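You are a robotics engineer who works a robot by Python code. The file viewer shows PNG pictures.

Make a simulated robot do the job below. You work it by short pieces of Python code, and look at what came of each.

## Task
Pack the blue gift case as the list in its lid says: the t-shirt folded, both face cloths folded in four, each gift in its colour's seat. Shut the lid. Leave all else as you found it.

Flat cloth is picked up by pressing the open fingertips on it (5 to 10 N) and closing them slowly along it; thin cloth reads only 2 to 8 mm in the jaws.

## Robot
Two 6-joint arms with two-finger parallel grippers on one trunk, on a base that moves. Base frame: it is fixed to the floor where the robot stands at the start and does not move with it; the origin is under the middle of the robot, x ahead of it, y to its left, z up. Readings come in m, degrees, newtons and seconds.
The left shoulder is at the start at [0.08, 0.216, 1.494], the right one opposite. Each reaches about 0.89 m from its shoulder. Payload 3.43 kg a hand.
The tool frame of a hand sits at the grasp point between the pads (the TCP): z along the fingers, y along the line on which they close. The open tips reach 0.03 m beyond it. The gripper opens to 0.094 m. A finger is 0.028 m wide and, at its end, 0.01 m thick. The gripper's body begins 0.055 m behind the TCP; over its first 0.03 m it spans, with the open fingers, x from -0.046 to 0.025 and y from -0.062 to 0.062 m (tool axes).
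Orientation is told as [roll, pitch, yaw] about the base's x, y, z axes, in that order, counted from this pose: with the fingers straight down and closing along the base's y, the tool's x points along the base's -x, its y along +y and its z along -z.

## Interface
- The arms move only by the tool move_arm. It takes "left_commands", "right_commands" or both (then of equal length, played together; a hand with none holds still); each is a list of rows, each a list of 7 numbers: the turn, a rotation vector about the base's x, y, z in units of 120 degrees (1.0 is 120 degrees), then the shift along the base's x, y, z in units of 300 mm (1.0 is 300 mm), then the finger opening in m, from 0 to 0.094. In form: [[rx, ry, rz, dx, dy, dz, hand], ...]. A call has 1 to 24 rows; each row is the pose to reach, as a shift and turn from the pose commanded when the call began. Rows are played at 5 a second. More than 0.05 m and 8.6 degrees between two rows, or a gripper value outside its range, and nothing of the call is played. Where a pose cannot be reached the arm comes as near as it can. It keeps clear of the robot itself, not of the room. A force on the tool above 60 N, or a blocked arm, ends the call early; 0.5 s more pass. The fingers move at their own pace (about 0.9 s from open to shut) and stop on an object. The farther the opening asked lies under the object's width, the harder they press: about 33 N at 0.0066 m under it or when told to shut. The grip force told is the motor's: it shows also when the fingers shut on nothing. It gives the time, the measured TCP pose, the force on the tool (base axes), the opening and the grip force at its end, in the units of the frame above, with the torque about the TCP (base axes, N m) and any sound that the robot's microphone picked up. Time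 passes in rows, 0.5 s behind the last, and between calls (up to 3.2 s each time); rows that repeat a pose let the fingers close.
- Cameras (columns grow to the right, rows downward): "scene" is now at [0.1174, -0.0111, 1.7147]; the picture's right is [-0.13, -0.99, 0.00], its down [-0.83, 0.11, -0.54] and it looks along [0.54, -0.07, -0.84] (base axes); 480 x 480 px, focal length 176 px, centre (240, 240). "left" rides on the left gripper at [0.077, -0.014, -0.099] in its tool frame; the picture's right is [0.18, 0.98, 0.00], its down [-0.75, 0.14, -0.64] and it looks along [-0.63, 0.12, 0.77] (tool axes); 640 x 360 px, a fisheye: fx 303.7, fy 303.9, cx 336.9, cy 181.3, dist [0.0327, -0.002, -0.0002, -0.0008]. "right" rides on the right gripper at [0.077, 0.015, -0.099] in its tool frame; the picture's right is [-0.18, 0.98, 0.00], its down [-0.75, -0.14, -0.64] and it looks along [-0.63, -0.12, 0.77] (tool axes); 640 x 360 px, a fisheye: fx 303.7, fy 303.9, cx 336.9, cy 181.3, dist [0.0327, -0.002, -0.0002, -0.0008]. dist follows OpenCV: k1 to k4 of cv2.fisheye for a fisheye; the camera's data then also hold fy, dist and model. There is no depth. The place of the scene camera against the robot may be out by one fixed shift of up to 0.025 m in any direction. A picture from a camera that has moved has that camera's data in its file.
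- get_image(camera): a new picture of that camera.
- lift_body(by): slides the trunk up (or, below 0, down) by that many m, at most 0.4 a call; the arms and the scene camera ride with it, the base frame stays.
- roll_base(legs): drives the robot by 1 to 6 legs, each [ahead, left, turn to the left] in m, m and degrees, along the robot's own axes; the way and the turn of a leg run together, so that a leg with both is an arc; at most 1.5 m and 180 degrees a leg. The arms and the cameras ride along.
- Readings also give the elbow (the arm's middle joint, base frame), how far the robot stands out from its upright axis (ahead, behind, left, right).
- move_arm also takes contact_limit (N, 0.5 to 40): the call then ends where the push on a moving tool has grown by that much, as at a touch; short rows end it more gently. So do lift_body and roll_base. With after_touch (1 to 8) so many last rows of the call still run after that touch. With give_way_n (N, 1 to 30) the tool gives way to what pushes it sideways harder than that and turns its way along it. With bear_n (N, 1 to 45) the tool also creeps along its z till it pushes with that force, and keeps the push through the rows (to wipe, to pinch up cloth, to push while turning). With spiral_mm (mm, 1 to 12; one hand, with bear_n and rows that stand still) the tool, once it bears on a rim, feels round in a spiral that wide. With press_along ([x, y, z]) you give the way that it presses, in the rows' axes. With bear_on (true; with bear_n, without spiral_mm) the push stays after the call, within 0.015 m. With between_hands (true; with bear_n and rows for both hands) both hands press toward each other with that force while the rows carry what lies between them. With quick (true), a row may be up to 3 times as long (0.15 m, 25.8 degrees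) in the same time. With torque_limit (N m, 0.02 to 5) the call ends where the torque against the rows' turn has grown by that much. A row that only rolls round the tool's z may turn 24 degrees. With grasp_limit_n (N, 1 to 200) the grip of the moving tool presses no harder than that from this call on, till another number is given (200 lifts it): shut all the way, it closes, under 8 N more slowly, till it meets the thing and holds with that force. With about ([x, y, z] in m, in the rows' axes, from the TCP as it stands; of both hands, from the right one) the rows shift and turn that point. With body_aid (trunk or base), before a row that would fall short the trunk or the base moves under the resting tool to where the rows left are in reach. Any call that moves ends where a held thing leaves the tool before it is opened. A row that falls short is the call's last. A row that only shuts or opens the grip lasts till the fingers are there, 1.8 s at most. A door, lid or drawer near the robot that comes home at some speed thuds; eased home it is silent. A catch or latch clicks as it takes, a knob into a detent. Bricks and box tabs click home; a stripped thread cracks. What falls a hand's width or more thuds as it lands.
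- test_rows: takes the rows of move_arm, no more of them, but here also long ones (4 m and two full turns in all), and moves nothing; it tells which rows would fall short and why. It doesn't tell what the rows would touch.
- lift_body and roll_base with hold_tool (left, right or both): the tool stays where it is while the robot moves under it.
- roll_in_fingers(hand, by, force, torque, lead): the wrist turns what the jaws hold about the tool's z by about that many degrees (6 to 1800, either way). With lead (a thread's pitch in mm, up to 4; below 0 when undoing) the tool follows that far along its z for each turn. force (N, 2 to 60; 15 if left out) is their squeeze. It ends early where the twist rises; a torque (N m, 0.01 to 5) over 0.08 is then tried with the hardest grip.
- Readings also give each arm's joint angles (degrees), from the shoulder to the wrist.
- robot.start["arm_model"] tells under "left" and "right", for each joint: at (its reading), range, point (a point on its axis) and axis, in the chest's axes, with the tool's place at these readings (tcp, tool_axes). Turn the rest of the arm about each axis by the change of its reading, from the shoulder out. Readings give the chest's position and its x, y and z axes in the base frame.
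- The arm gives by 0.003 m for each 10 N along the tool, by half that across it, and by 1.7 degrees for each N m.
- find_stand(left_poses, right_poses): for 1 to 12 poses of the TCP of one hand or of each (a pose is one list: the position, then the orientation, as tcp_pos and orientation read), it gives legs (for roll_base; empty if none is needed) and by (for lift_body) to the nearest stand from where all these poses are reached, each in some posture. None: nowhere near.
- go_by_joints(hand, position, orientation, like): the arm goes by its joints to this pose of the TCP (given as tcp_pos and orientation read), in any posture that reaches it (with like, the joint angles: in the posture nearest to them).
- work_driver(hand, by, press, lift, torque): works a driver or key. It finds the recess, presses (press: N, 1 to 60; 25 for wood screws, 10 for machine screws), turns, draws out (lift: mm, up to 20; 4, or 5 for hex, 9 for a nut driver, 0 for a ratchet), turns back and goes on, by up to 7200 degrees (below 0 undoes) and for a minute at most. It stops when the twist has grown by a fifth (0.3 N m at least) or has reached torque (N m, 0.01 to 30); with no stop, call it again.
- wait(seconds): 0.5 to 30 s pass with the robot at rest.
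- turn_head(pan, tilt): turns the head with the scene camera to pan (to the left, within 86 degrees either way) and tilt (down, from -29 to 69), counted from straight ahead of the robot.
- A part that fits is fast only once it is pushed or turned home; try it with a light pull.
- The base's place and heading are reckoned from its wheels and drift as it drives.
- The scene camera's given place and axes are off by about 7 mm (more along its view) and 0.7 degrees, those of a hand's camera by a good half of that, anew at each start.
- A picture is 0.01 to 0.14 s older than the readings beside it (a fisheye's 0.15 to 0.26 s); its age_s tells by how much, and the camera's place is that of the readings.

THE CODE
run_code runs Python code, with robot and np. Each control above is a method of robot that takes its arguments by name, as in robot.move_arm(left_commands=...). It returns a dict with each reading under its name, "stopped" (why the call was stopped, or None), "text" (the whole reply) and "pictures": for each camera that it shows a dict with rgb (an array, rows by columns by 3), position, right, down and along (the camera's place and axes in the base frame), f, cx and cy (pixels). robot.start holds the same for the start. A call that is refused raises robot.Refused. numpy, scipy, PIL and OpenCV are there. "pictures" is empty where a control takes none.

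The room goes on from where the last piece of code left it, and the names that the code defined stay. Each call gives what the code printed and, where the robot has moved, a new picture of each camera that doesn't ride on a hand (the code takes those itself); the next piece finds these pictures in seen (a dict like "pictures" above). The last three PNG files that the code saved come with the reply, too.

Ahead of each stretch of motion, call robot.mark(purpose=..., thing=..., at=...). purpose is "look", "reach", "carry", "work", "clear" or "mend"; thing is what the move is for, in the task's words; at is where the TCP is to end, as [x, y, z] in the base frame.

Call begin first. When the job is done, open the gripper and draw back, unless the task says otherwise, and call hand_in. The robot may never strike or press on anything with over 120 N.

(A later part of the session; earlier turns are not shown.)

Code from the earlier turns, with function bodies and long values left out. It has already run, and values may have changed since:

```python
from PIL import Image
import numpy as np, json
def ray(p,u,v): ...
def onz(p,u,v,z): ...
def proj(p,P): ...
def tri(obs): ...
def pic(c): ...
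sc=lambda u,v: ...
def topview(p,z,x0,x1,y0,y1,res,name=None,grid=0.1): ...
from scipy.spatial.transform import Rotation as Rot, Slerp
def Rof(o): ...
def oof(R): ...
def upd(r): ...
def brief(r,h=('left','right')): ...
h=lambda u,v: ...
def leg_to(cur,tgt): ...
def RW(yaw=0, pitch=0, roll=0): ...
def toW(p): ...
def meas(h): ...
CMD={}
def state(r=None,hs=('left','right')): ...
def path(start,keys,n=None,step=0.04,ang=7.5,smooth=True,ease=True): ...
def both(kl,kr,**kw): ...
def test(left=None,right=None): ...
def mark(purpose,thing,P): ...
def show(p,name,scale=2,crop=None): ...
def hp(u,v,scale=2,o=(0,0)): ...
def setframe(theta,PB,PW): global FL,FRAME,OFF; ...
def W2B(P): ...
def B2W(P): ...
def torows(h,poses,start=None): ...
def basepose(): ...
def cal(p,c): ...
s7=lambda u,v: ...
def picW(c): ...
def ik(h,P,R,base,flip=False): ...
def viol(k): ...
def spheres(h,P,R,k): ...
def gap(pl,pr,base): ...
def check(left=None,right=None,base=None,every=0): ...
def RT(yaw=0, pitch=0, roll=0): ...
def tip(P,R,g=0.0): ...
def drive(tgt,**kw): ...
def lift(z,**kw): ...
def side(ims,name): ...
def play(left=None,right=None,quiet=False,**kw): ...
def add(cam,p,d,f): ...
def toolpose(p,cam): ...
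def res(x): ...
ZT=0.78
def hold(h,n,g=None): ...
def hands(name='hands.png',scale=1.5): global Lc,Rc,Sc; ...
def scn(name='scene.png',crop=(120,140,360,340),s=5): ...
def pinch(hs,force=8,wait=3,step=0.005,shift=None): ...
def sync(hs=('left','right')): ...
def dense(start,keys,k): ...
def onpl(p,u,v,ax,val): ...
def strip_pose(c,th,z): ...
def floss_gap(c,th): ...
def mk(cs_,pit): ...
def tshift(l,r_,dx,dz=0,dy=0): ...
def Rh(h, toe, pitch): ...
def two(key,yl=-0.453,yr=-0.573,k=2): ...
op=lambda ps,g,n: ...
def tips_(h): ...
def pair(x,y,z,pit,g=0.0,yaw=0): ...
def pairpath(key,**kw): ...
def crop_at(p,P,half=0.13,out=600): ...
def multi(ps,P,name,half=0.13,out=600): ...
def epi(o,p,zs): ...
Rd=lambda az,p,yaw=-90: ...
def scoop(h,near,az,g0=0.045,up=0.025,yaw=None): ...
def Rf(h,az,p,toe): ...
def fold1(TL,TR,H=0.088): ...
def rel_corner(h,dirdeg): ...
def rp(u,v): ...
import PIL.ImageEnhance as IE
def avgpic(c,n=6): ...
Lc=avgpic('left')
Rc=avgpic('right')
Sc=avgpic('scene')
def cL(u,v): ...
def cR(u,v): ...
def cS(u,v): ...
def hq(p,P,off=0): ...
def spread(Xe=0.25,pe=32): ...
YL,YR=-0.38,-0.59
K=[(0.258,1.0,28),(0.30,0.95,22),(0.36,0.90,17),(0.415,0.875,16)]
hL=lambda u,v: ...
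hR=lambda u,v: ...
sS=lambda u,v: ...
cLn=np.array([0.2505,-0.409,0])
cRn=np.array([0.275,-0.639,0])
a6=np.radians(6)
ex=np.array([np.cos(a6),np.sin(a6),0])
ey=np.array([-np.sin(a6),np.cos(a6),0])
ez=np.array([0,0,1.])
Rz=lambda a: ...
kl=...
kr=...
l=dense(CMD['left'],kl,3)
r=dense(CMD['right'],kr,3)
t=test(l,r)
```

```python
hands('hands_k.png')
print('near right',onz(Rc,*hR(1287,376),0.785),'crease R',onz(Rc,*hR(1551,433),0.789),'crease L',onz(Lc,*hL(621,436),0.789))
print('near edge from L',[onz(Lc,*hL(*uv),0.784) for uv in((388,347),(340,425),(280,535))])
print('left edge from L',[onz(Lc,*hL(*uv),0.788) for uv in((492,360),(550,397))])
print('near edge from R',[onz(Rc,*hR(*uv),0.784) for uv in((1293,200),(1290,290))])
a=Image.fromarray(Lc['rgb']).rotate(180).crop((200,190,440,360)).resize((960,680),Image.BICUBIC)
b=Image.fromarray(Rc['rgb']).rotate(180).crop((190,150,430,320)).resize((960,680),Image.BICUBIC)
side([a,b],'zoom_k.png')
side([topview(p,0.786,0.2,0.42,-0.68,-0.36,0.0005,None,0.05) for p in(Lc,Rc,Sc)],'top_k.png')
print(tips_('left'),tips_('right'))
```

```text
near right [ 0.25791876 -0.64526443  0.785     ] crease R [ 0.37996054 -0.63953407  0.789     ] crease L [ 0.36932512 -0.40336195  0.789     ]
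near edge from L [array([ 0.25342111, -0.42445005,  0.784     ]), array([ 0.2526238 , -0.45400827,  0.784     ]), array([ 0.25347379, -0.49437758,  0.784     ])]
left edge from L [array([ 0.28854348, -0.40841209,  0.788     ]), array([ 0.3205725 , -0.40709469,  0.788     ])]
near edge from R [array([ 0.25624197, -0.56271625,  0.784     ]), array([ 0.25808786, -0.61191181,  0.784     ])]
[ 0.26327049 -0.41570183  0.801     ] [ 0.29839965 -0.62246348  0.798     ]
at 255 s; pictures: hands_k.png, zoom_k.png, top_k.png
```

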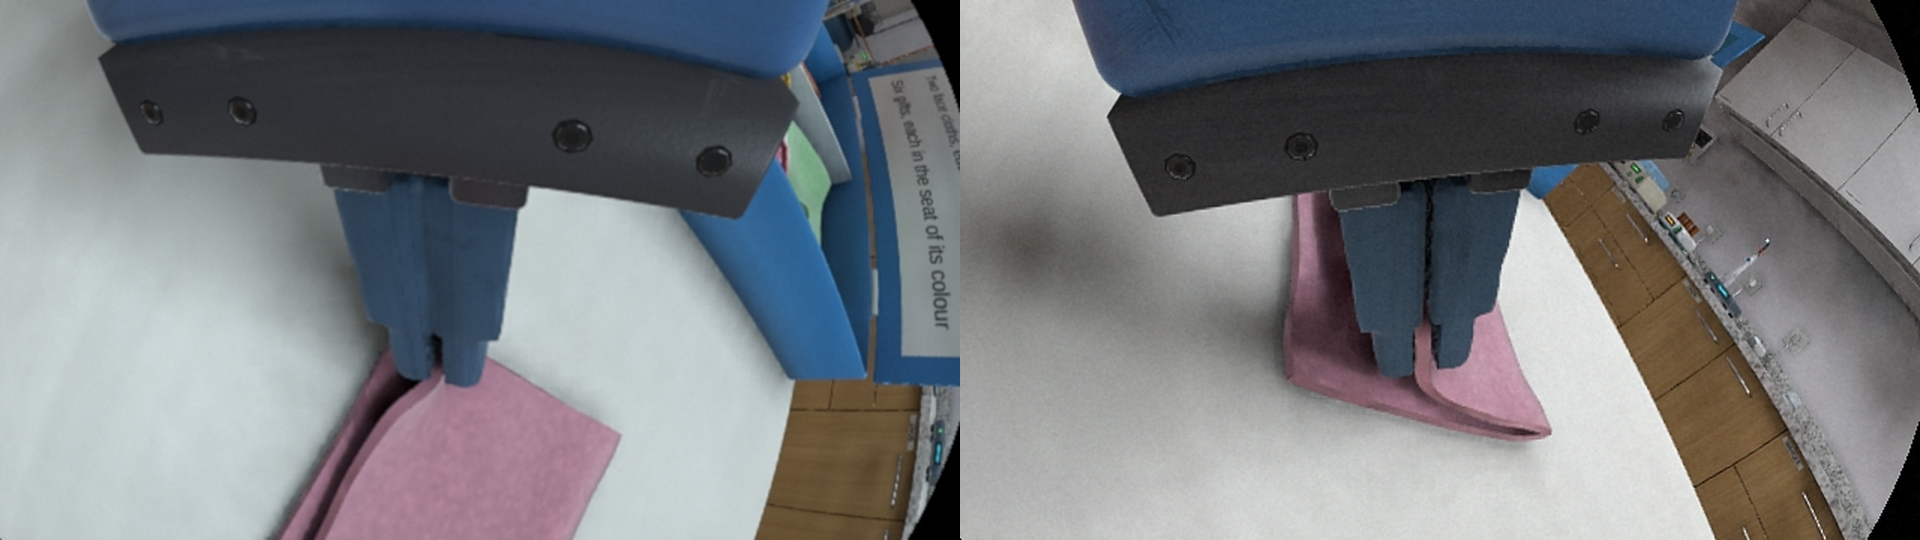

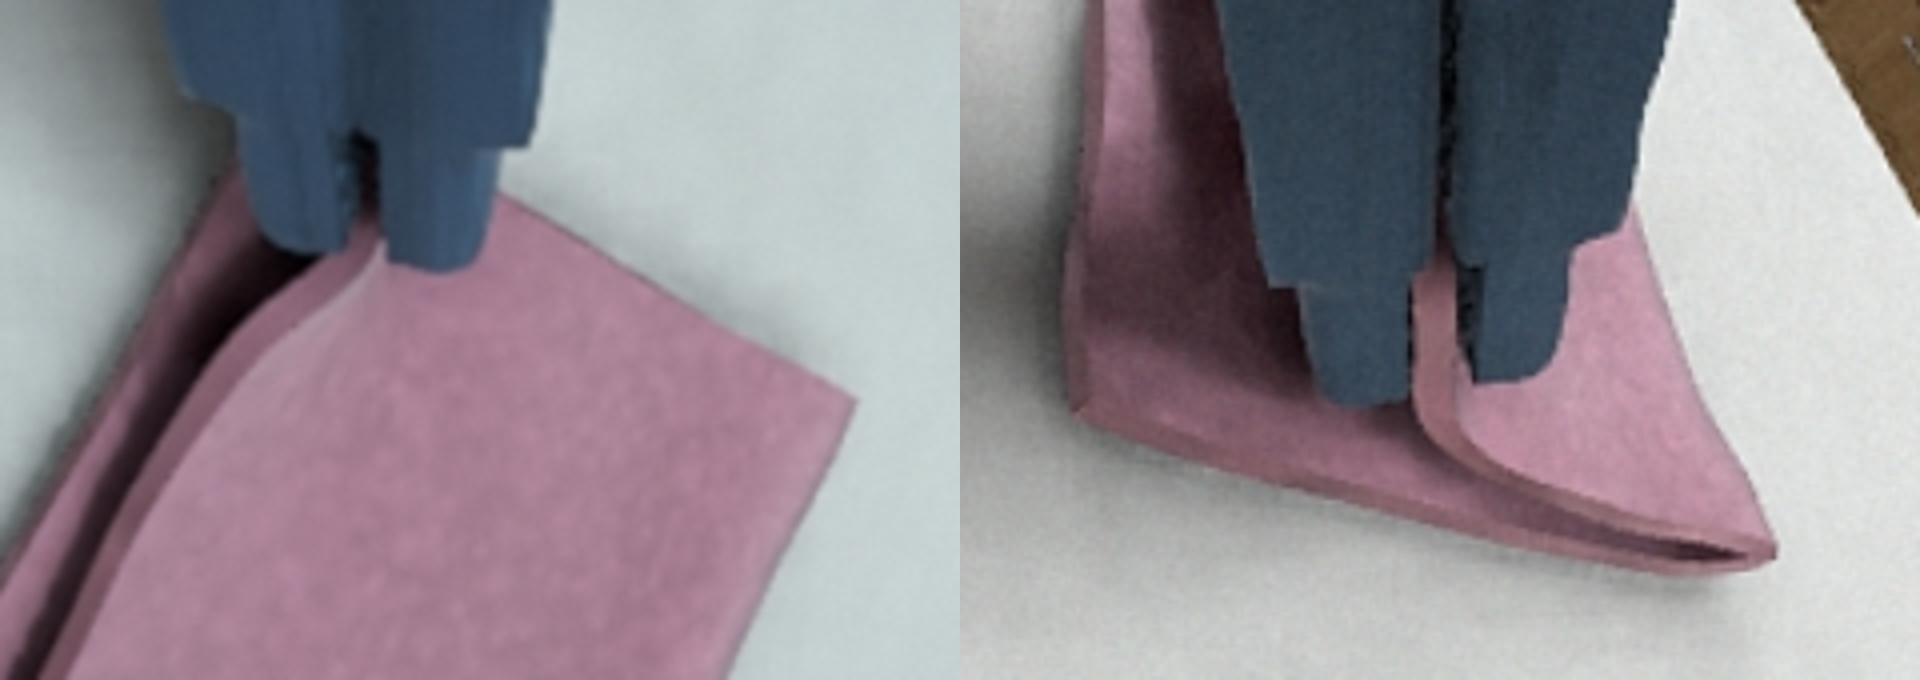

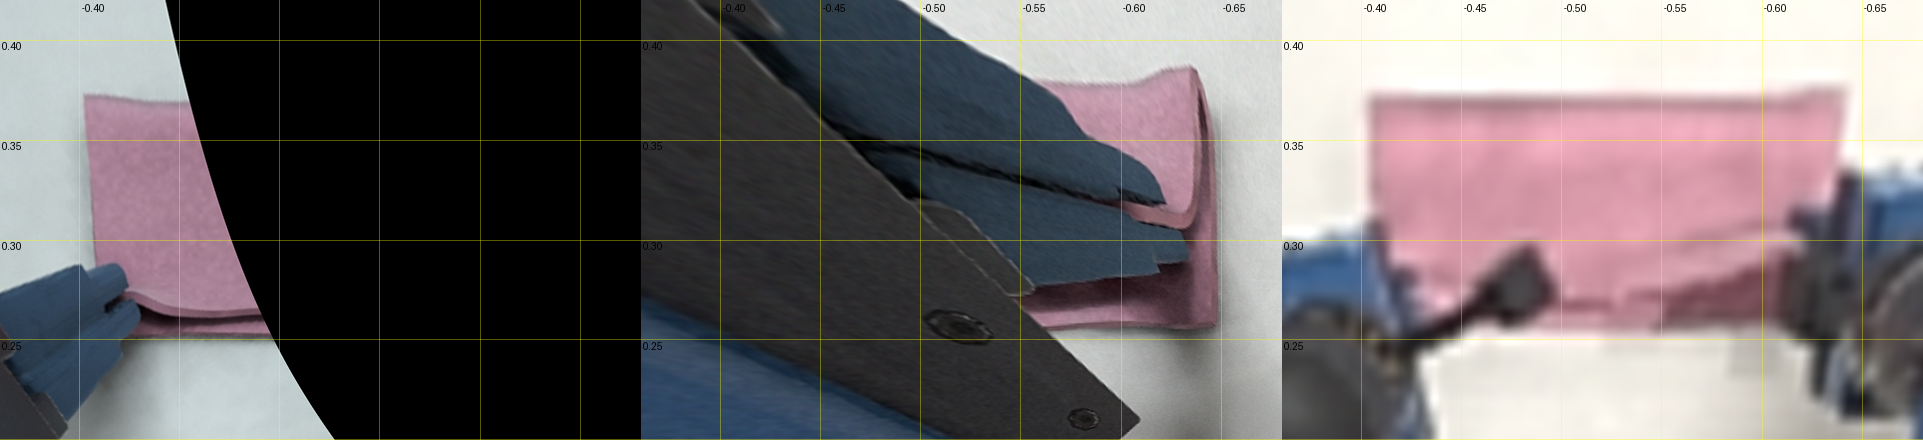

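```python
def rel_back(h,sh):
    s=tips_(h)+np.array(sh); R=CMD[h][1]; b=np.array([-1,0,0.])
    return [tip(tips_(h)+np.array(sh)/2,R,0),tip(s,R,0),tip(s+[0,0,0.002],R,0.018),tip(s+0.002*b+[0,0,0.003],R,0.018),tip(s+0.01*b+[0,0,0.003],R,0.02),tip(s+0.024*b+[0,0,0.006],R,0.02),tip(s+0.04*b+[0,0,0.015],R,0.025),tip(s+0.05*b+[0,0,0.035],R,0.03)]
l=rel_back('left',(-0.003,0.001,0)); r=rel_back('right',(-0.013,-0.004,0))
l2=path(l[-1],[tip((0.25,-0.45,0.872),RT(50,20,-10),0.045),tip((0.312,-0.526,0.86),RT(2,0,0),0.052)],n=15)
r2=path(r[-1],[tip((0.21,-0.68,0.875),RT(93,32,10),0.05),tip((0.19,-0.74,0.91),RT(90,22,18),0.06)],n=15)
l+=l2; r+=r2
print(check(l,r,every=4)); t=test(l,r); print(t)
```

```text
0 [ 0.24 -0.41  0.82] [ -32.    1.   86.   13.  -46. -140.] 0.55 | [ 0.27 -0.63  0.82] [   7.   -3.   90.   16.  -47. -109.] 0.536 gap 0.124 el z 1.03 1.03
4 [ 0.23 -0.41  0.83] [ -32.   -0.   88.   14.  -47. -141.] 0.541 | [ 0.26 -0.63  0.82] [   8.   -5.   93.   17.  -48. -109.] 0.524 gap 0.125 el z 1.03 1.03
8 [ 0.19 -0.41  0.86] [ -35.   -5.  101.   12.  -57. -136.] 0.492 | [ 0.21 -0.64  0.86] [  10.  -12.  106.   17.  -56. -109.] 0.469 gap 0.126 el z 1.03 1.03
12 [ 0.22 -0.43  0.89] [ -32.    4.   99.    4.  -74. -103.] 0.498 | [ 0.2  -0.66  0.88] [  16.  -10.  111.   18.  -69. -110.] 0.448 gap 0.129 el z 1.03 1.03
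16 [ 0.25 -0.46  0.9 ] [-32.  19.  85.   0. -86. -72.] 0.554 | [ 0.19 -0.7   0.91] [  24.   -6.  113.   21.  -84. -111.] 0.437 gap 0.141 el z 1.06 1.03
20 [ 0.29 -0.5   0.9 ] [-33.  38.  54.  -1. -87. -46.] 0.641 | [ 0.18 -0.73  0.93] [  31.   -1.  112.   26.  -97. -112.] 0.443 gap 0.159 el z 1.13 1.03
22 [ 0.31 -0.53  0.89] [-34.  54.  22.   0. -76. -36.] 0.682 | [ 0.18 -0.75  0.94] [  33.    2.  111.   27. -101. -112.] 0.45 gap 0.166 el z 1.21 1.03
worst violation L 2.8 R -11.7, gap 0.124
[np.float64(2.7811791929015506), np.float64(-11.66885749720663), np.float64(0.1237933669475646)]
every row is in reach
at 255 s; pictures: scene
```

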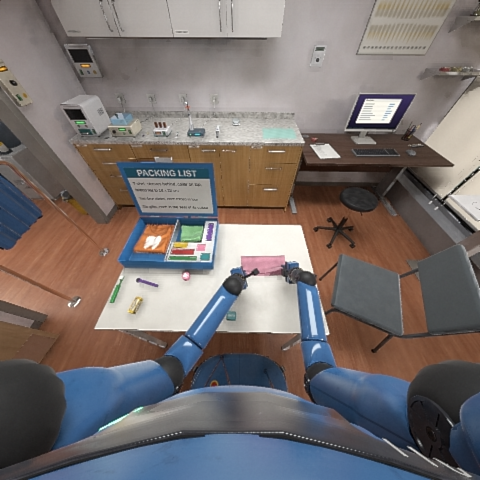

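```python
l=rel_back('left',(-0.003,0.001,0)); r=rel_back('right',(-0.013,-0.004,0))
l2=path(l[-1],[tip((0.205,-0.46,0.89),RT(55,24,-14),0.045),tip((0.205,-0.52,0.935),RT(8,12,-12),0.052)],n=14)
r2=path(r[-1],[tip((0.18,-0.72,0.91),RT(93,34,10),0.05),tip((0.11,-0.85,0.99),RT(90,27,22),0.06)],n=14)
l+=l2; r+=r2
print(check(l,r,every=4)); t=test(l,r); print(t)
if 'every row is in reach' in t:
    mark('clear','pink face cloth',l[-1][0]); play(l,r); hands('hands_l.png'); 
    side([topview(p,0.788,0.2,0.42,-0.68,-0.36,0.0005,None,0.05) for p in(Lc,Rc,Sc)],'top_l.png')
```

```text
0 [ 0.24 -0.41  0.82] [ -32.    1.   86.   13.  -46. -140.] 0.55 | [ 0.27 -0.63  0.82] [   7.   -3.   90.   16.  -47. -109.] 0.536 gap 0.124 el z 1.03 1.03
4 [ 0.23 -0.41  0.83] [ -32.   -0.   88.   14.  -47. -141.] 0.541 | [ 0.26 -0.63  0.82] [   8.   -5.   93.   17.  -48. -109.] 0.524 gap 0.125 el z 1.03 1.03
8 [ 0.19 -0.41  0.87] [ -36.   -5.  101.   13.  -57. -137.] 0.49 | [ 0.21 -0.64  0.87] [  12.  -12.  108.   18.  -57. -110.] 0.463 gap 0.128 el z 1.03 1.03
12 [ 0.19 -0.44  0.9 ] [ -36.    1.  104.    5.  -73. -107.] 0.478 | [ 0.18 -0.7   0.92] [  25.  -12.  118.   23.  -77. -116.] 0.416 gap 0.157 el z 1.03 1.03
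16 [ 0.19 -0.47  0.93] [-37.   9. 102.   1. -87. -78.] 0.485 | [ 0.14 -0.78  0.97] [  43.   -4.  121.   31. -100. -120.] 0.399 gap 0.210 el z 1.04 1.03
20 [ 0.2  -0.51  0.96] [-39.  17.  97.  -1. -96. -54.] 0.507 | [ 0.1  -0.85  1.01] [  56.    6.  117.   39. -117. -121.] 0.421 gap 0.214 el z 1.06 1.03
21 [ 0.2  -0.51  0.96] [-40.  19.  96.  -1. -98. -50.] 0.513 | [ 0.1  -0.86  1.01] [  58.    9.  115.   40. -120. -121.] 0.429 gap 0.216 el z 1.06 1.04
worst violation L -15.1 R 6.7, gap 0.124
[np.float64(-15.064123397911501), np.float64(6.737746335109776), np.float64(0.1237933669475646)]
right hand would fall short: row 21, 22 (row 21: joint 5 at its end (1 is at the shoulder); short by 0.01 m and 1.0 degrees; the last pose is in reach with the trunk moved by 0.05 m; with body_aid the robot looks for a place from which the rows are in reach)
at 255 s; pictures: scene
```

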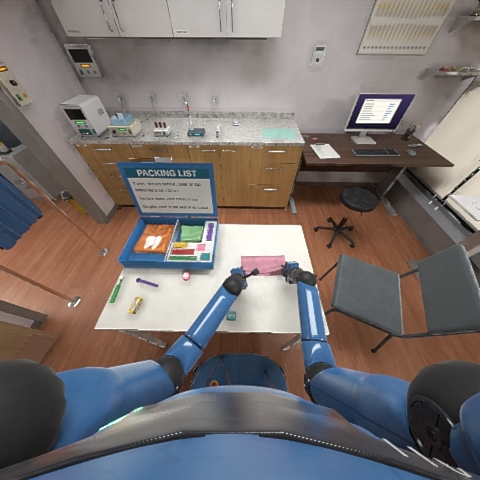

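```python
l=rel_back('left',(-0.003,0.001,0)); r=rel_back('right',(-0.013,-0.004,0))
l2=path(l[-1],[tip((0.205,-0.46,0.89),RT(55,24,-14),0.045),tip((0.205,-0.52,0.935),RT(8,12,-12),0.052)],n=14)
r2=path(r[-1],[tip((0.18,-0.71,0.90),RT(93,34,8),0.05),tip((0.10,-0.80,0.965),RT(90,30,10),0.06)],n=14)
l+=l2; r+=r2
print(check(l,r)); t=test(l,r); print(t)
if 'every row is in reach' in t:
    mark('clear','pink face cloth',l[-1][0]); play(l,r); hands('hands_l.png'); 
    side([topview(p,0.788,0.2,0.42,-0.68,-0.36,0.0005,None,0.05) for p in(Lc,Rc,Sc)],'top_l.png')
```

```text
worst violation L -15.1 R -5.8, gap 0.124
[np.float64(-15.064123397911501), np.float64(-5.781337985881905), np.float64(0.1237933669475646)]
every row is in reach
t 260.4 stopped: None []
  left [ 0.1988 -0.5136  0.9637] yaw 10.4 pitch 9.9 roll -13.6 F [-0.5 -1.4 -0.4] w 0.0532 ff 0.0 q [-39.9, 19.2, 0.0, 95.6, 1.2, -98.1, 49.5]
  right [ 0.0855 -0.8051  0.9898] yaw 90.2 pitch 10.1 roll -30.0 F [-1.4 -1.7 -1.3] w 0.0592 ff 0.0 q [51.7, -5.7, 0.0, 128.0, 30.7, -107.3, -126.1]
at 260 s; pictures: scene, hands_l.png, top_l.png
```

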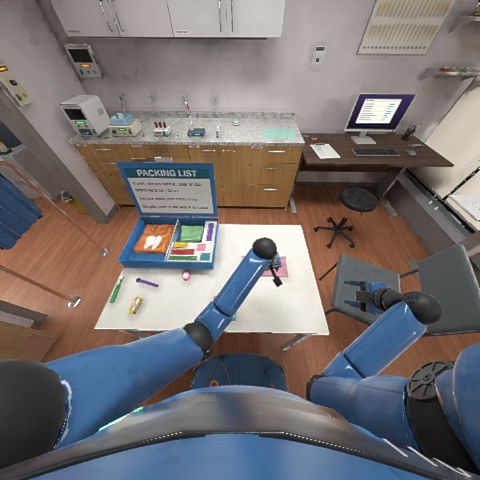

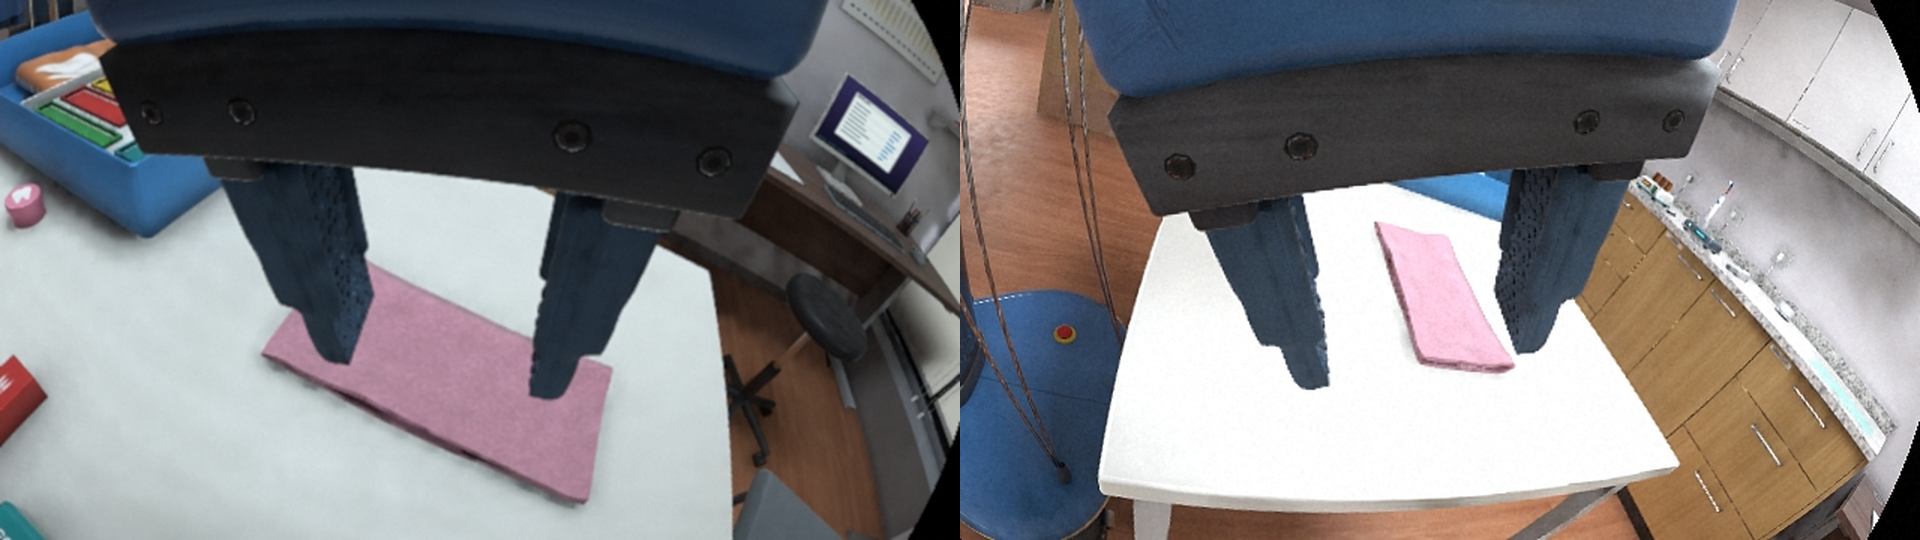

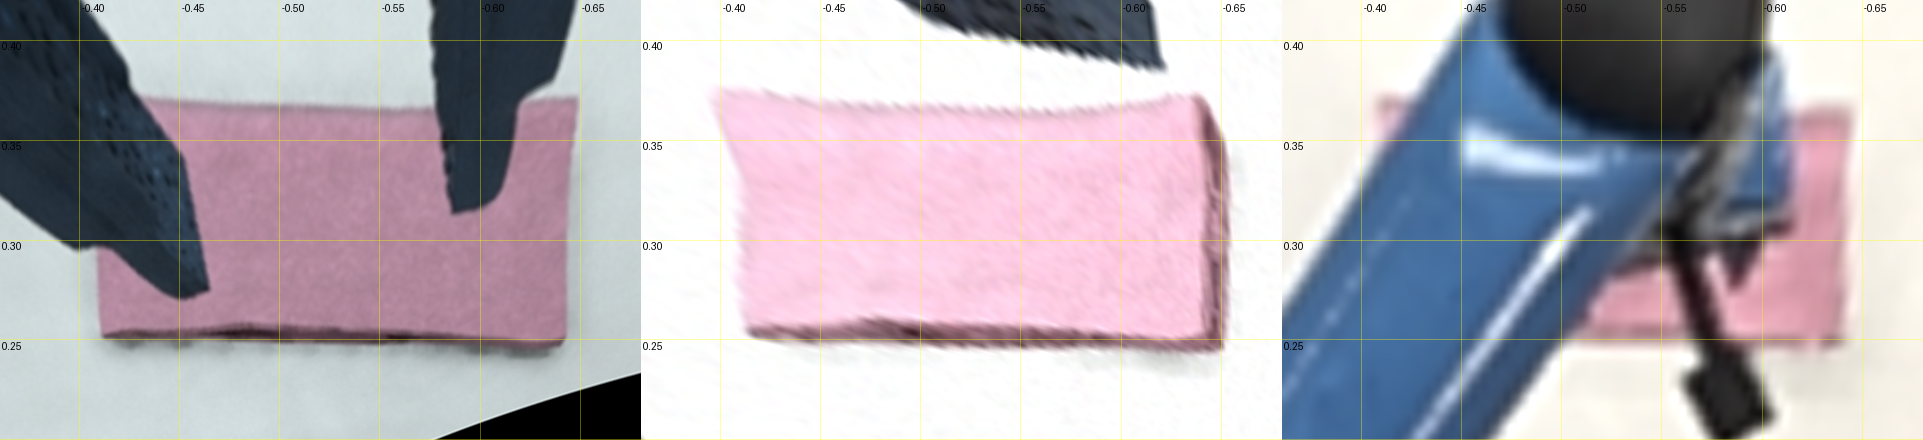

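```python
mark('reach','pink face cloth',(0.309,-0.5275,0.825)); drive([-0.168,-0.305,0]); lift(1.32); state(); hands('hands_m.png')
side([topview(p,0.788,0.2,0.42,-0.68,-0.36,0.0005,None,0.05) for p in(Lc,Rc,Sc)],'top_m.png')
```

```text
leg [0.107 0.089 0.079] None base [-0.163 -0.3   -0.051  1.39 ] [0.51, 0.39, 0.36, 0.53]
None base [-0.165 -0.302 -0.062  1.32 ]
  left [ 0.31   -0.4219  0.894 ] yaw 10.5 pitch 10.2 roll -14.0 F [-0.2 -2.1 -0.5] w 0.0532 ff 0.1 q [-39.8, 19.1, 0.0, 95.8, 1.3, -97.7, 49.5]
  right [ 0.196  -0.7134  0.9204] yaw 90.2 pitch 10.1 roll -30.0 F [-0.6 -2.1 -0.5] w 0.0592 ff 0.0 q [51.8, -5.6, 0.0, 128.2, 30.8, -107.5, -126.0]
at 264 s; pictures: scene, hands_m.png, top_m.png
```

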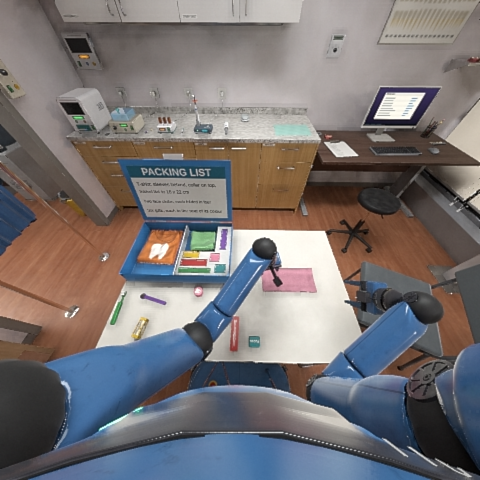

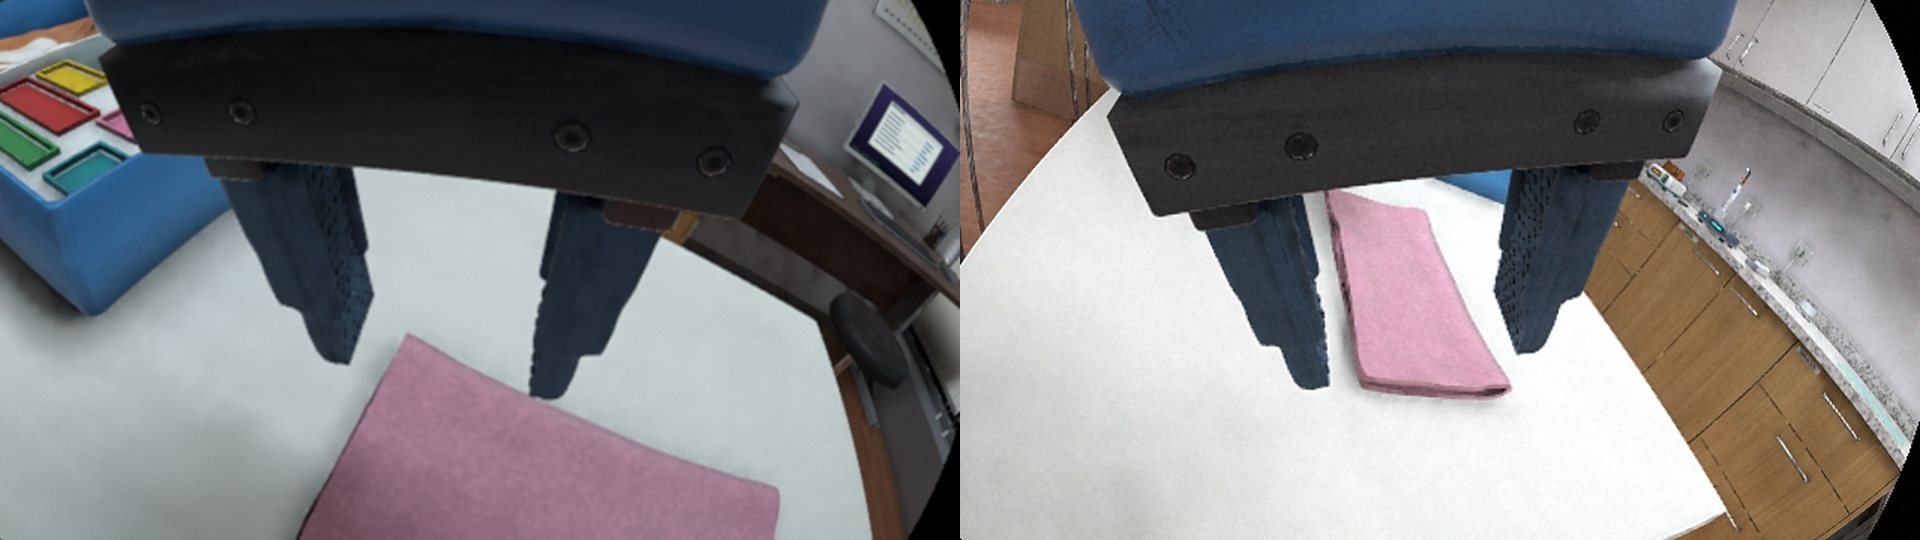

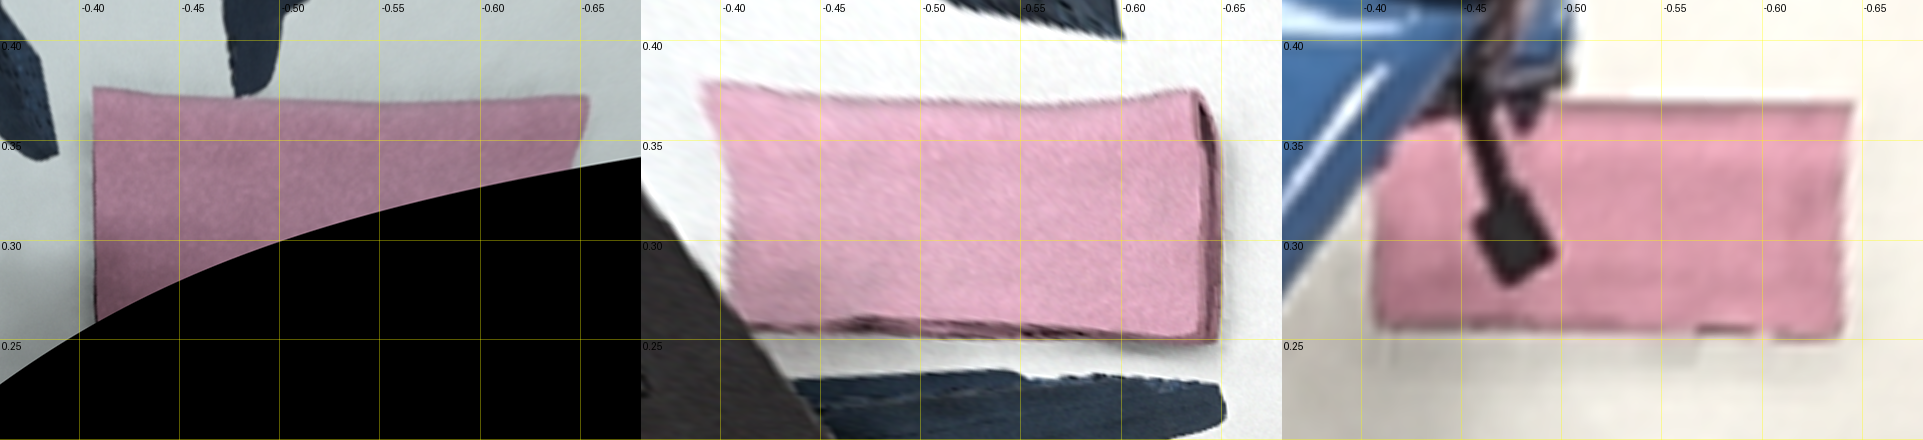

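```python
Rp=RT(-1,0,0); C=np.array([0.311,-0.5245,0])
l=path(CMD['left'],[tip(C+[0,0.012,0.835],RT(0,2,-2),0.052),tip(C+[0,0,0.796],Rp,0.052)],step=0.022)
print(len(l),check(l+[tip(C+[0,0,0.778],Rp)],None,every=3)); t=test(l+[tip(C+[0,0,0.778],Rp)],None); print(t)
if 'every row is in reach' in t:
    mark('reach','pink face cloth',tip(C+[0,0,0.785],Rp)[0]); play(l); pinch(['left'],8); hands('hands_n.png')
```

```text
0 [ 0.31 -0.44  0.89] [-42.  23.  91.  -1. -98. -50.] 0.531 | [ 0.2  -0.71  0.92] [  52.   -6.  128.   31. -107. -126.] 0.366 gap 0.205 el z 1.00 0.96
3 [ 0.31 -0.5   0.87] [-47.  35.  68.   0. -97. -48.] 0.606 | [ 0.2  -0.71  0.92] [  52.   -6.  128.   31. -107. -126.] 0.366 gap 0.148 el z 1.04 0.96
6 [ 0.31 -0.52  0.83] [-48.  43.  45.   0. -88. -47.] 0.657 | [ 0.2  -0.71  0.92] [  52.   -6.  128.   31. -107. -126.] 0.366 gap 0.136 el z 1.08 0.96
7 [ 0.31 -0.52  0.81] [-48.  44.  39.   0. -84. -47.] 0.665 | [ 0.2  -0.71  0.92] [  52.   -6.  128.   31. -107. -126.] 0.366 gap 0.134 el z 1.09 0.96
worst violation L -3.8 R -5.6, gap 0.134
7 [np.float64(-3.83577150084613), np.float64(-5.550134237732664), np.float64(0.13408295475925855)]
every row is in reach
t 265.7 stopped: None []
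  left [ 0.3108 -0.5242  0.8249] yaw -0.9 pitch -0.0 roll 0.1 F [0.8 1.5 1.4] w 0.0532 ff 0.1 q [-47.9, 43.0, 0.0, 44.7, 0.0, -87.7, 47.1]
t 269.7 stopped: None []
  left [ 0.3117 -0.5252  0.8171] yaw -1.1 pitch 0.1 roll -0.2 F [-0.5  2.4  7.5] w 0.0094 ff 32.5 q [-47.8, 43.7, 0.0, 41.8, 0.1, -85.3, 46.8]
at 270 s; pictures: scene, hands_n.png
```

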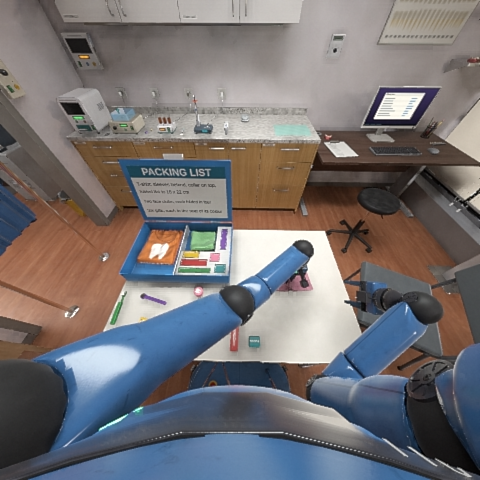

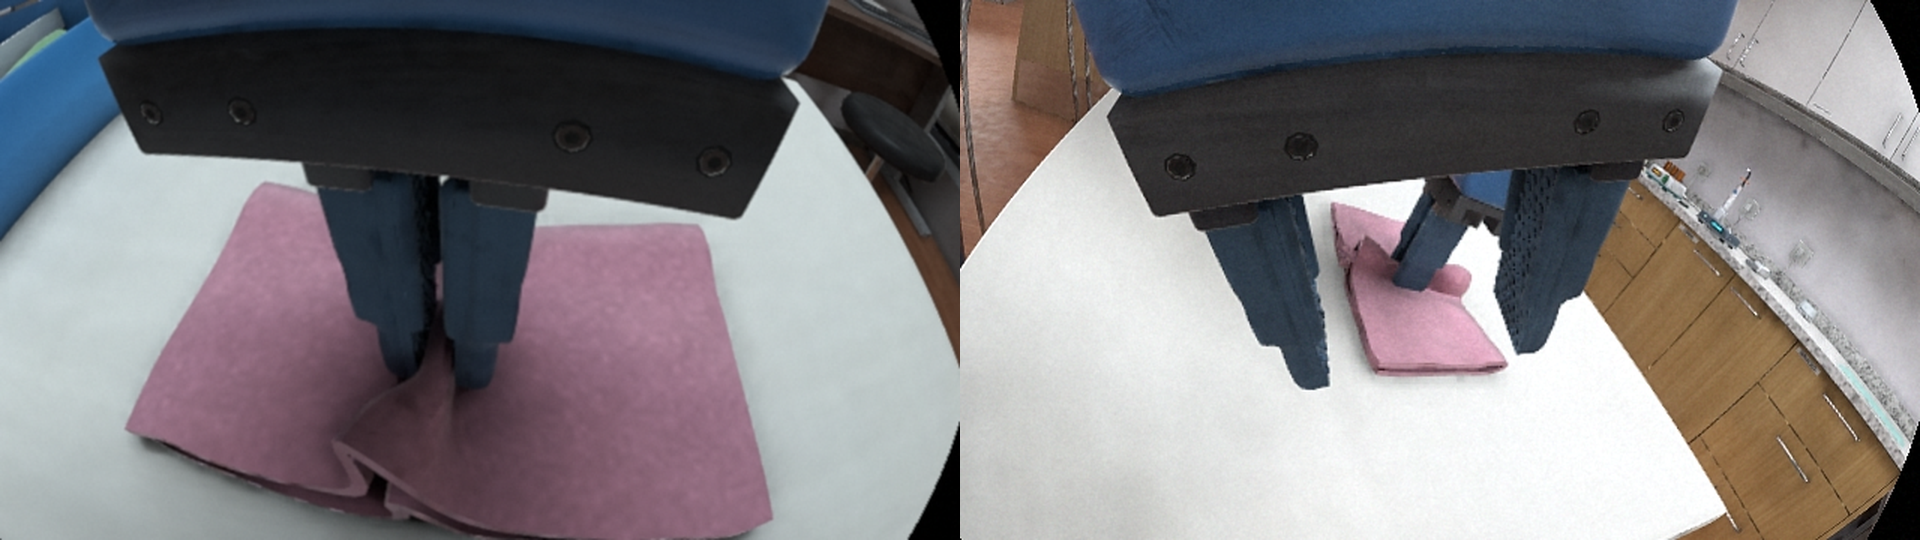

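```python
s=tips_('left'); print(s)
l=path(CMD['left'],[tip((0.311,-0.5245,0.85),RT(-1,0,0)),tip((0.318,-0.515,0.905),RT(-1,2,0))],step=0.018)
mark('work','pink face cloth',l[-1][0]); play(l); hands('hands_o.png')
Sc=avgpic('scene',4)
side([topview(Sc,0.805,0.28,0.66,-0.30,0.05,0.0005,None,0.05),topview(Sc,0.855,0.28,0.66,-0.30,0.05,0.0005,None,0.05)],'top_o.png')
```

```text
[ 0.31172361 -0.52527695  0.78484752]
t 271.6 stopped: None []
  left [ 0.3152 -0.5139  0.9326] yaw -0.9 pitch 1.8 roll 0.4 F [-1.1  0.1 -1.5] w 0.0086 ff 31.8 q [-47.4, 41.7, 0.0, 66.5, -1.6, -107.2, 46.1]
at 272 s; pictures: scene, hands_o.png, top_o.png
```

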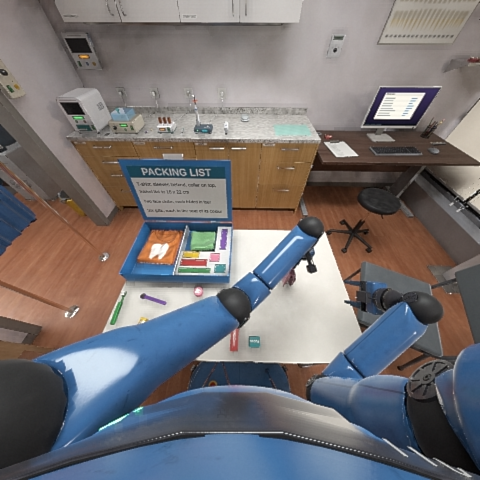

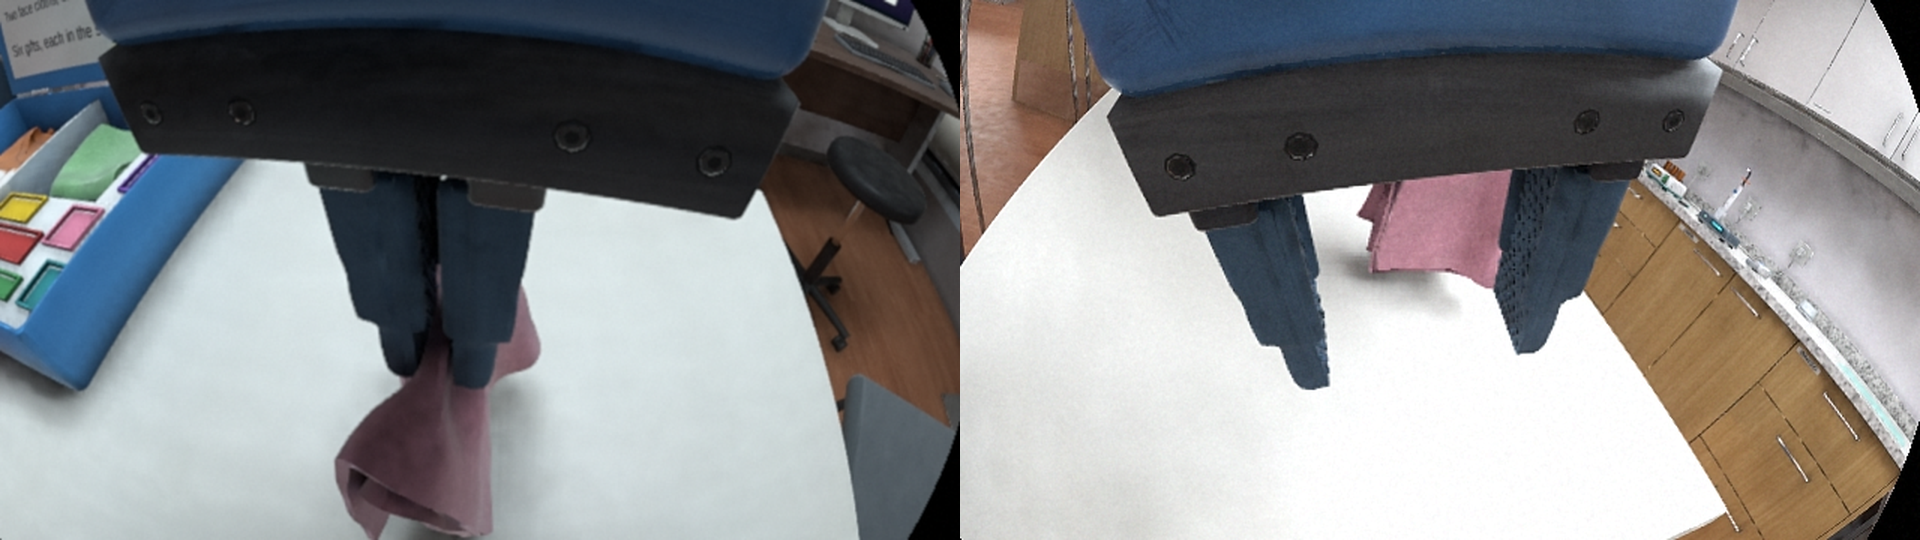

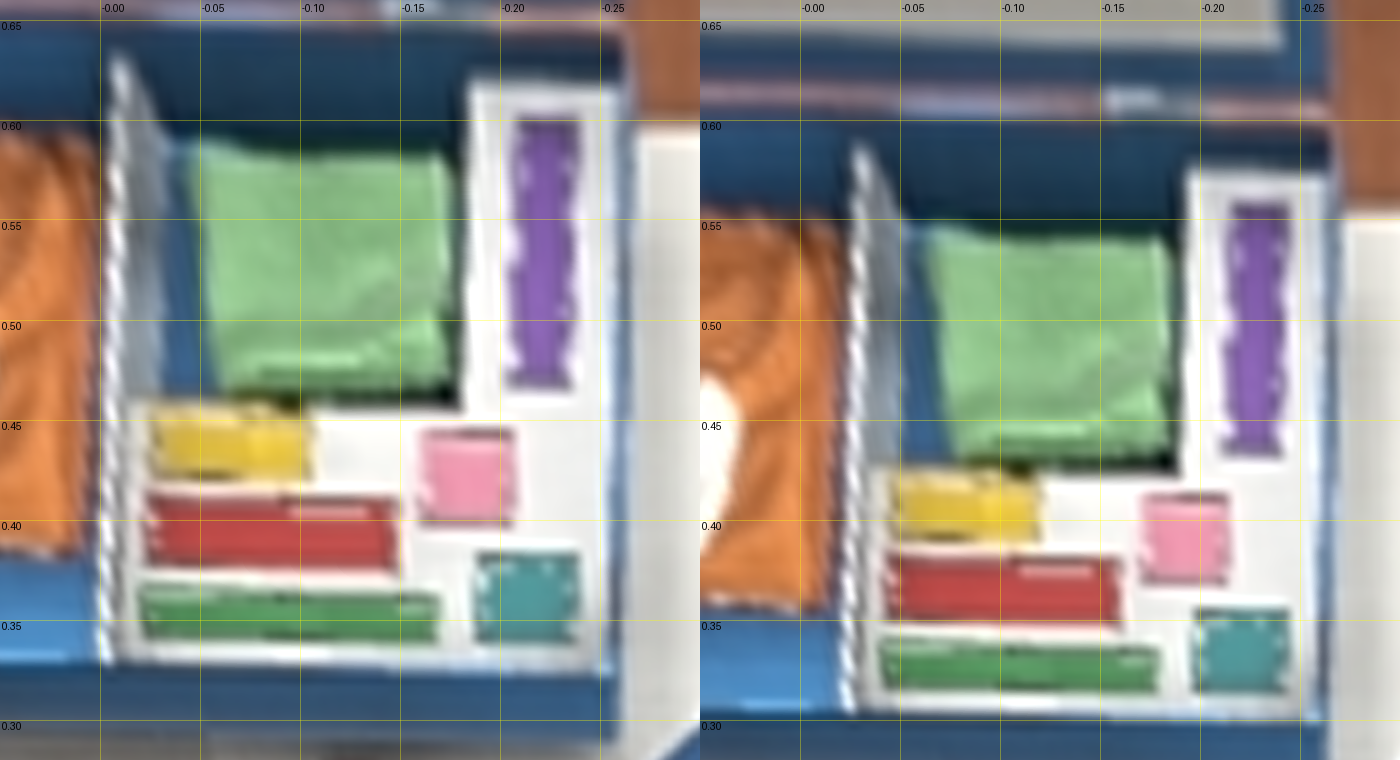

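```python
X0=0.518
K=[((0.42,-0.43,0.91),RT(-1,4,0)),((0.495,-0.345,0.91),RT(-1,5,-2)),((X0,-0.29,0.903),RT(-1,5,-6)),((X0,-0.225,0.888),RT(-1,5,-13)),((X0,-0.15,0.868),RT(-1,5,-16)),((X0,-0.11,0.856),RT(-1,5,-16)),((X0,-0.078,0.842),RT(-1,5,-14)),((X0,-0.066,0.831),RT(-1,5,-12))]
l=path(CMD['left'],[tip(*k) for k in K],n=24)
print(len(l),check(l,None,every=4)); t=test(l,None); print(t)
if 'every row is in reach' in t:
    mark('carry','pink face cloth',l[-1][0]); play(l); hands('hands_p.png'); scn('scn_p.png',(150,190,260,290),8)
```

```text
0 [ 0.33 -0.51  0.94] [ -46.   42.   66.    2. -107.  -44.] 0.611 | [ 0.2  -0.71  0.92] [  52.   -6.  128.   31. -107. -126.] 0.366 gap 0.150 el z 1.08 0.96
4 [ 0.39 -0.45  0.94] [ -38.   44.   63.    2. -104.  -37.] 0.619 | [ 0.2  -0.71  0.92] [  52.   -6.  128.   31. -107. -126.] 0.366 gap 0.219 el z 1.09 0.96
8 [ 0.46 -0.38  0.94] [ -29.   47.   57.    1. -100.  -28.] 0.632 | [ 0.2  -0.71  0.92] [  52.   -6.  128.   31. -107. -126.] 0.366 gap 0.259 el z 1.10 0.96
12 [ 0.51 -0.29  0.93] [-18.  48.  55.  -4. -96. -18.] 0.638 | [ 0.2  -0.71  0.92] [  52.   -6.  128.   31. -107. -126.] 0.366 gap 0.291 el z 1.10 0.96
16 [ 0.52 -0.19  0.91] [ -6.  41.  62. -13. -97.  -8.] 0.622 | [ 0.2  -0.71  0.92] [  52.   -6.  128.   31. -107. -126.] 0.366 gap 0.312 el z 1.07 0.96
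20 [ 0.52 -0.11  0.89] [  4.  41.  59. -16. -95.   2.] 0.63 | [ 0.2  -0.71  0.92] [  52.   -6.  128.   31. -107. -126.] 0.366 gap 0.325 el z 1.07 0.96
23 [ 0.52 -0.06  0.86] [  7.  41.  53. -12. -91.   7.] 0.641 | [ 0.2  -0.71  0.92] [  52.   -6.  128.   31. -107. -126.] 0.366 gap 0.329 el z 1.07 0.96
worst violation L -6.3 R -5.5, gap 0.150
24 [np.float64(-6.349137345696619), np.float64(-5.54064771863743), np.float64(0.1504605355908317)]
every row is in reach
t 278.6 stopped: None []
  left [ 0.5148 -0.0587  0.8582] yaw 0.1 pitch 4.8 roll -11.6 F [-0.7 -0.  -0.2] w 0.0086 ff 31.4 q [6.8, 41.2, 0.0, 53.0, 12.1, -90.8, -6.6]
at 279 s; pictures: scene, hands_p.png, scn_p.png
```

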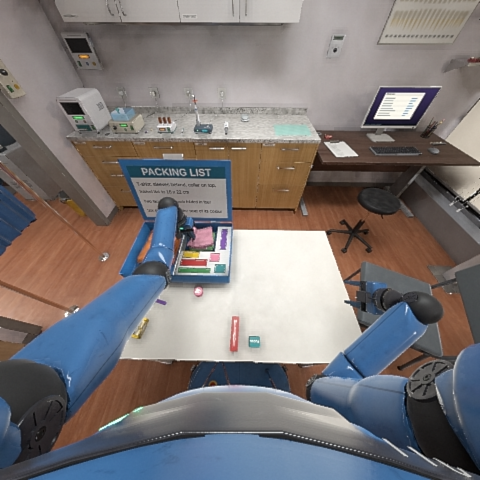

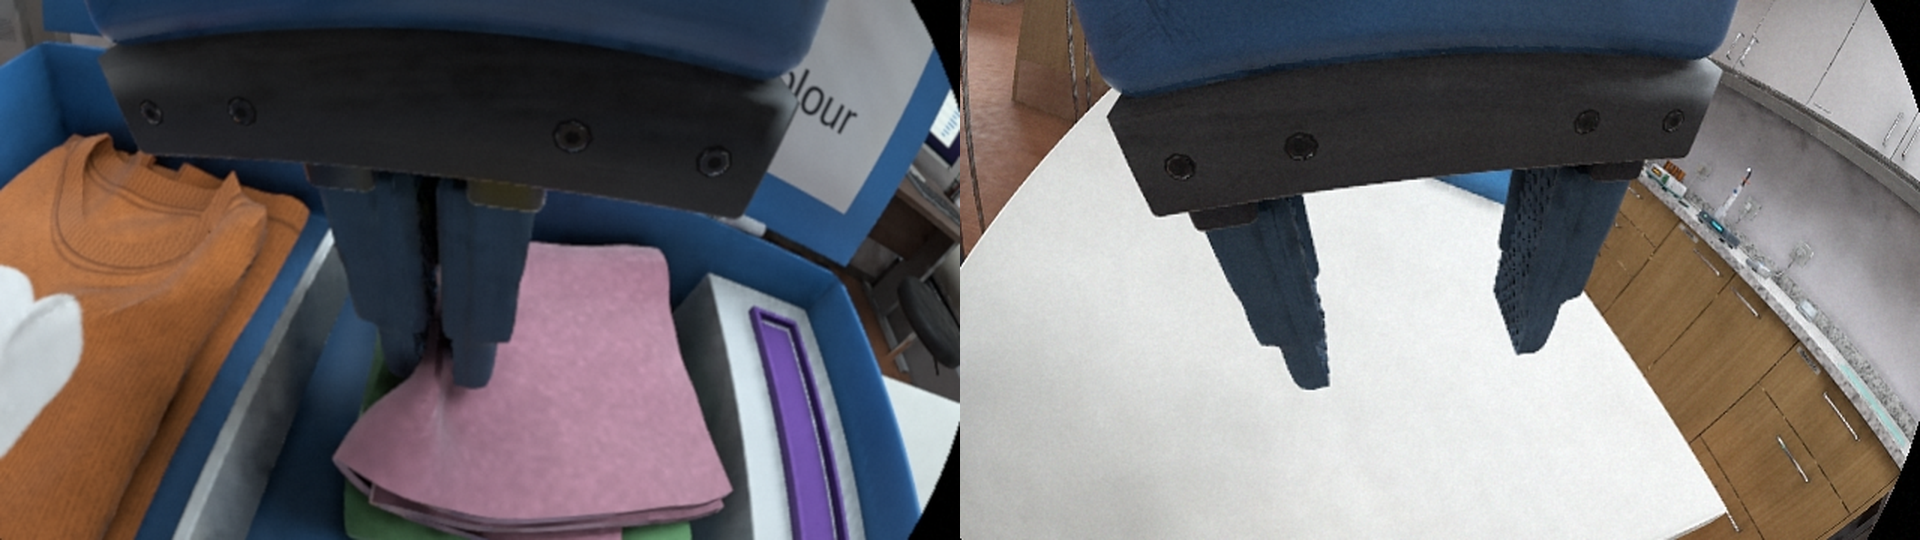

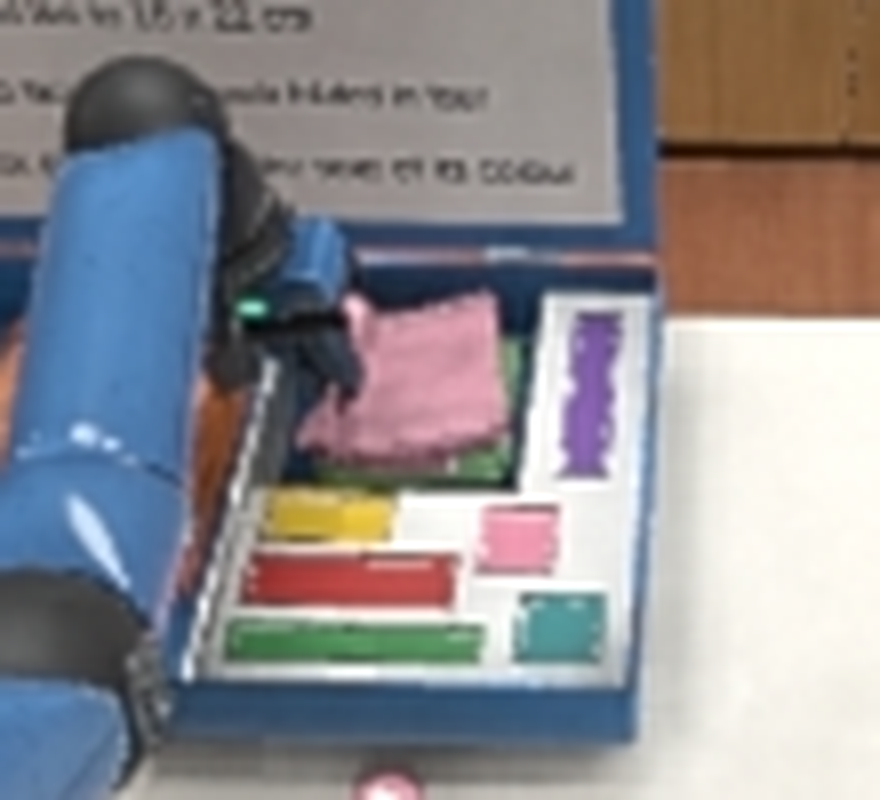

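```python
Lc=avgpic('left',6); Sc=avgpic('scene',6)
a=Image.fromarray(Lc['rgb']).rotate(180).crop((210,280,510,360)).resize((1800,480),Image.BICUBIC); IE.Brightness(a).enhance(1.5).save('zoom_p.png')
side([topview(Lc,0.825,0.42,0.62,-0.22,0.0,0.0003,None,0.05),topview(Sc,0.825,0.42,0.62,-0.22,0.0,0.0003,None,0.05)],'top_p.png')
```

```text
at 279 s; pictures: zoom_p.png, top_p.png
```

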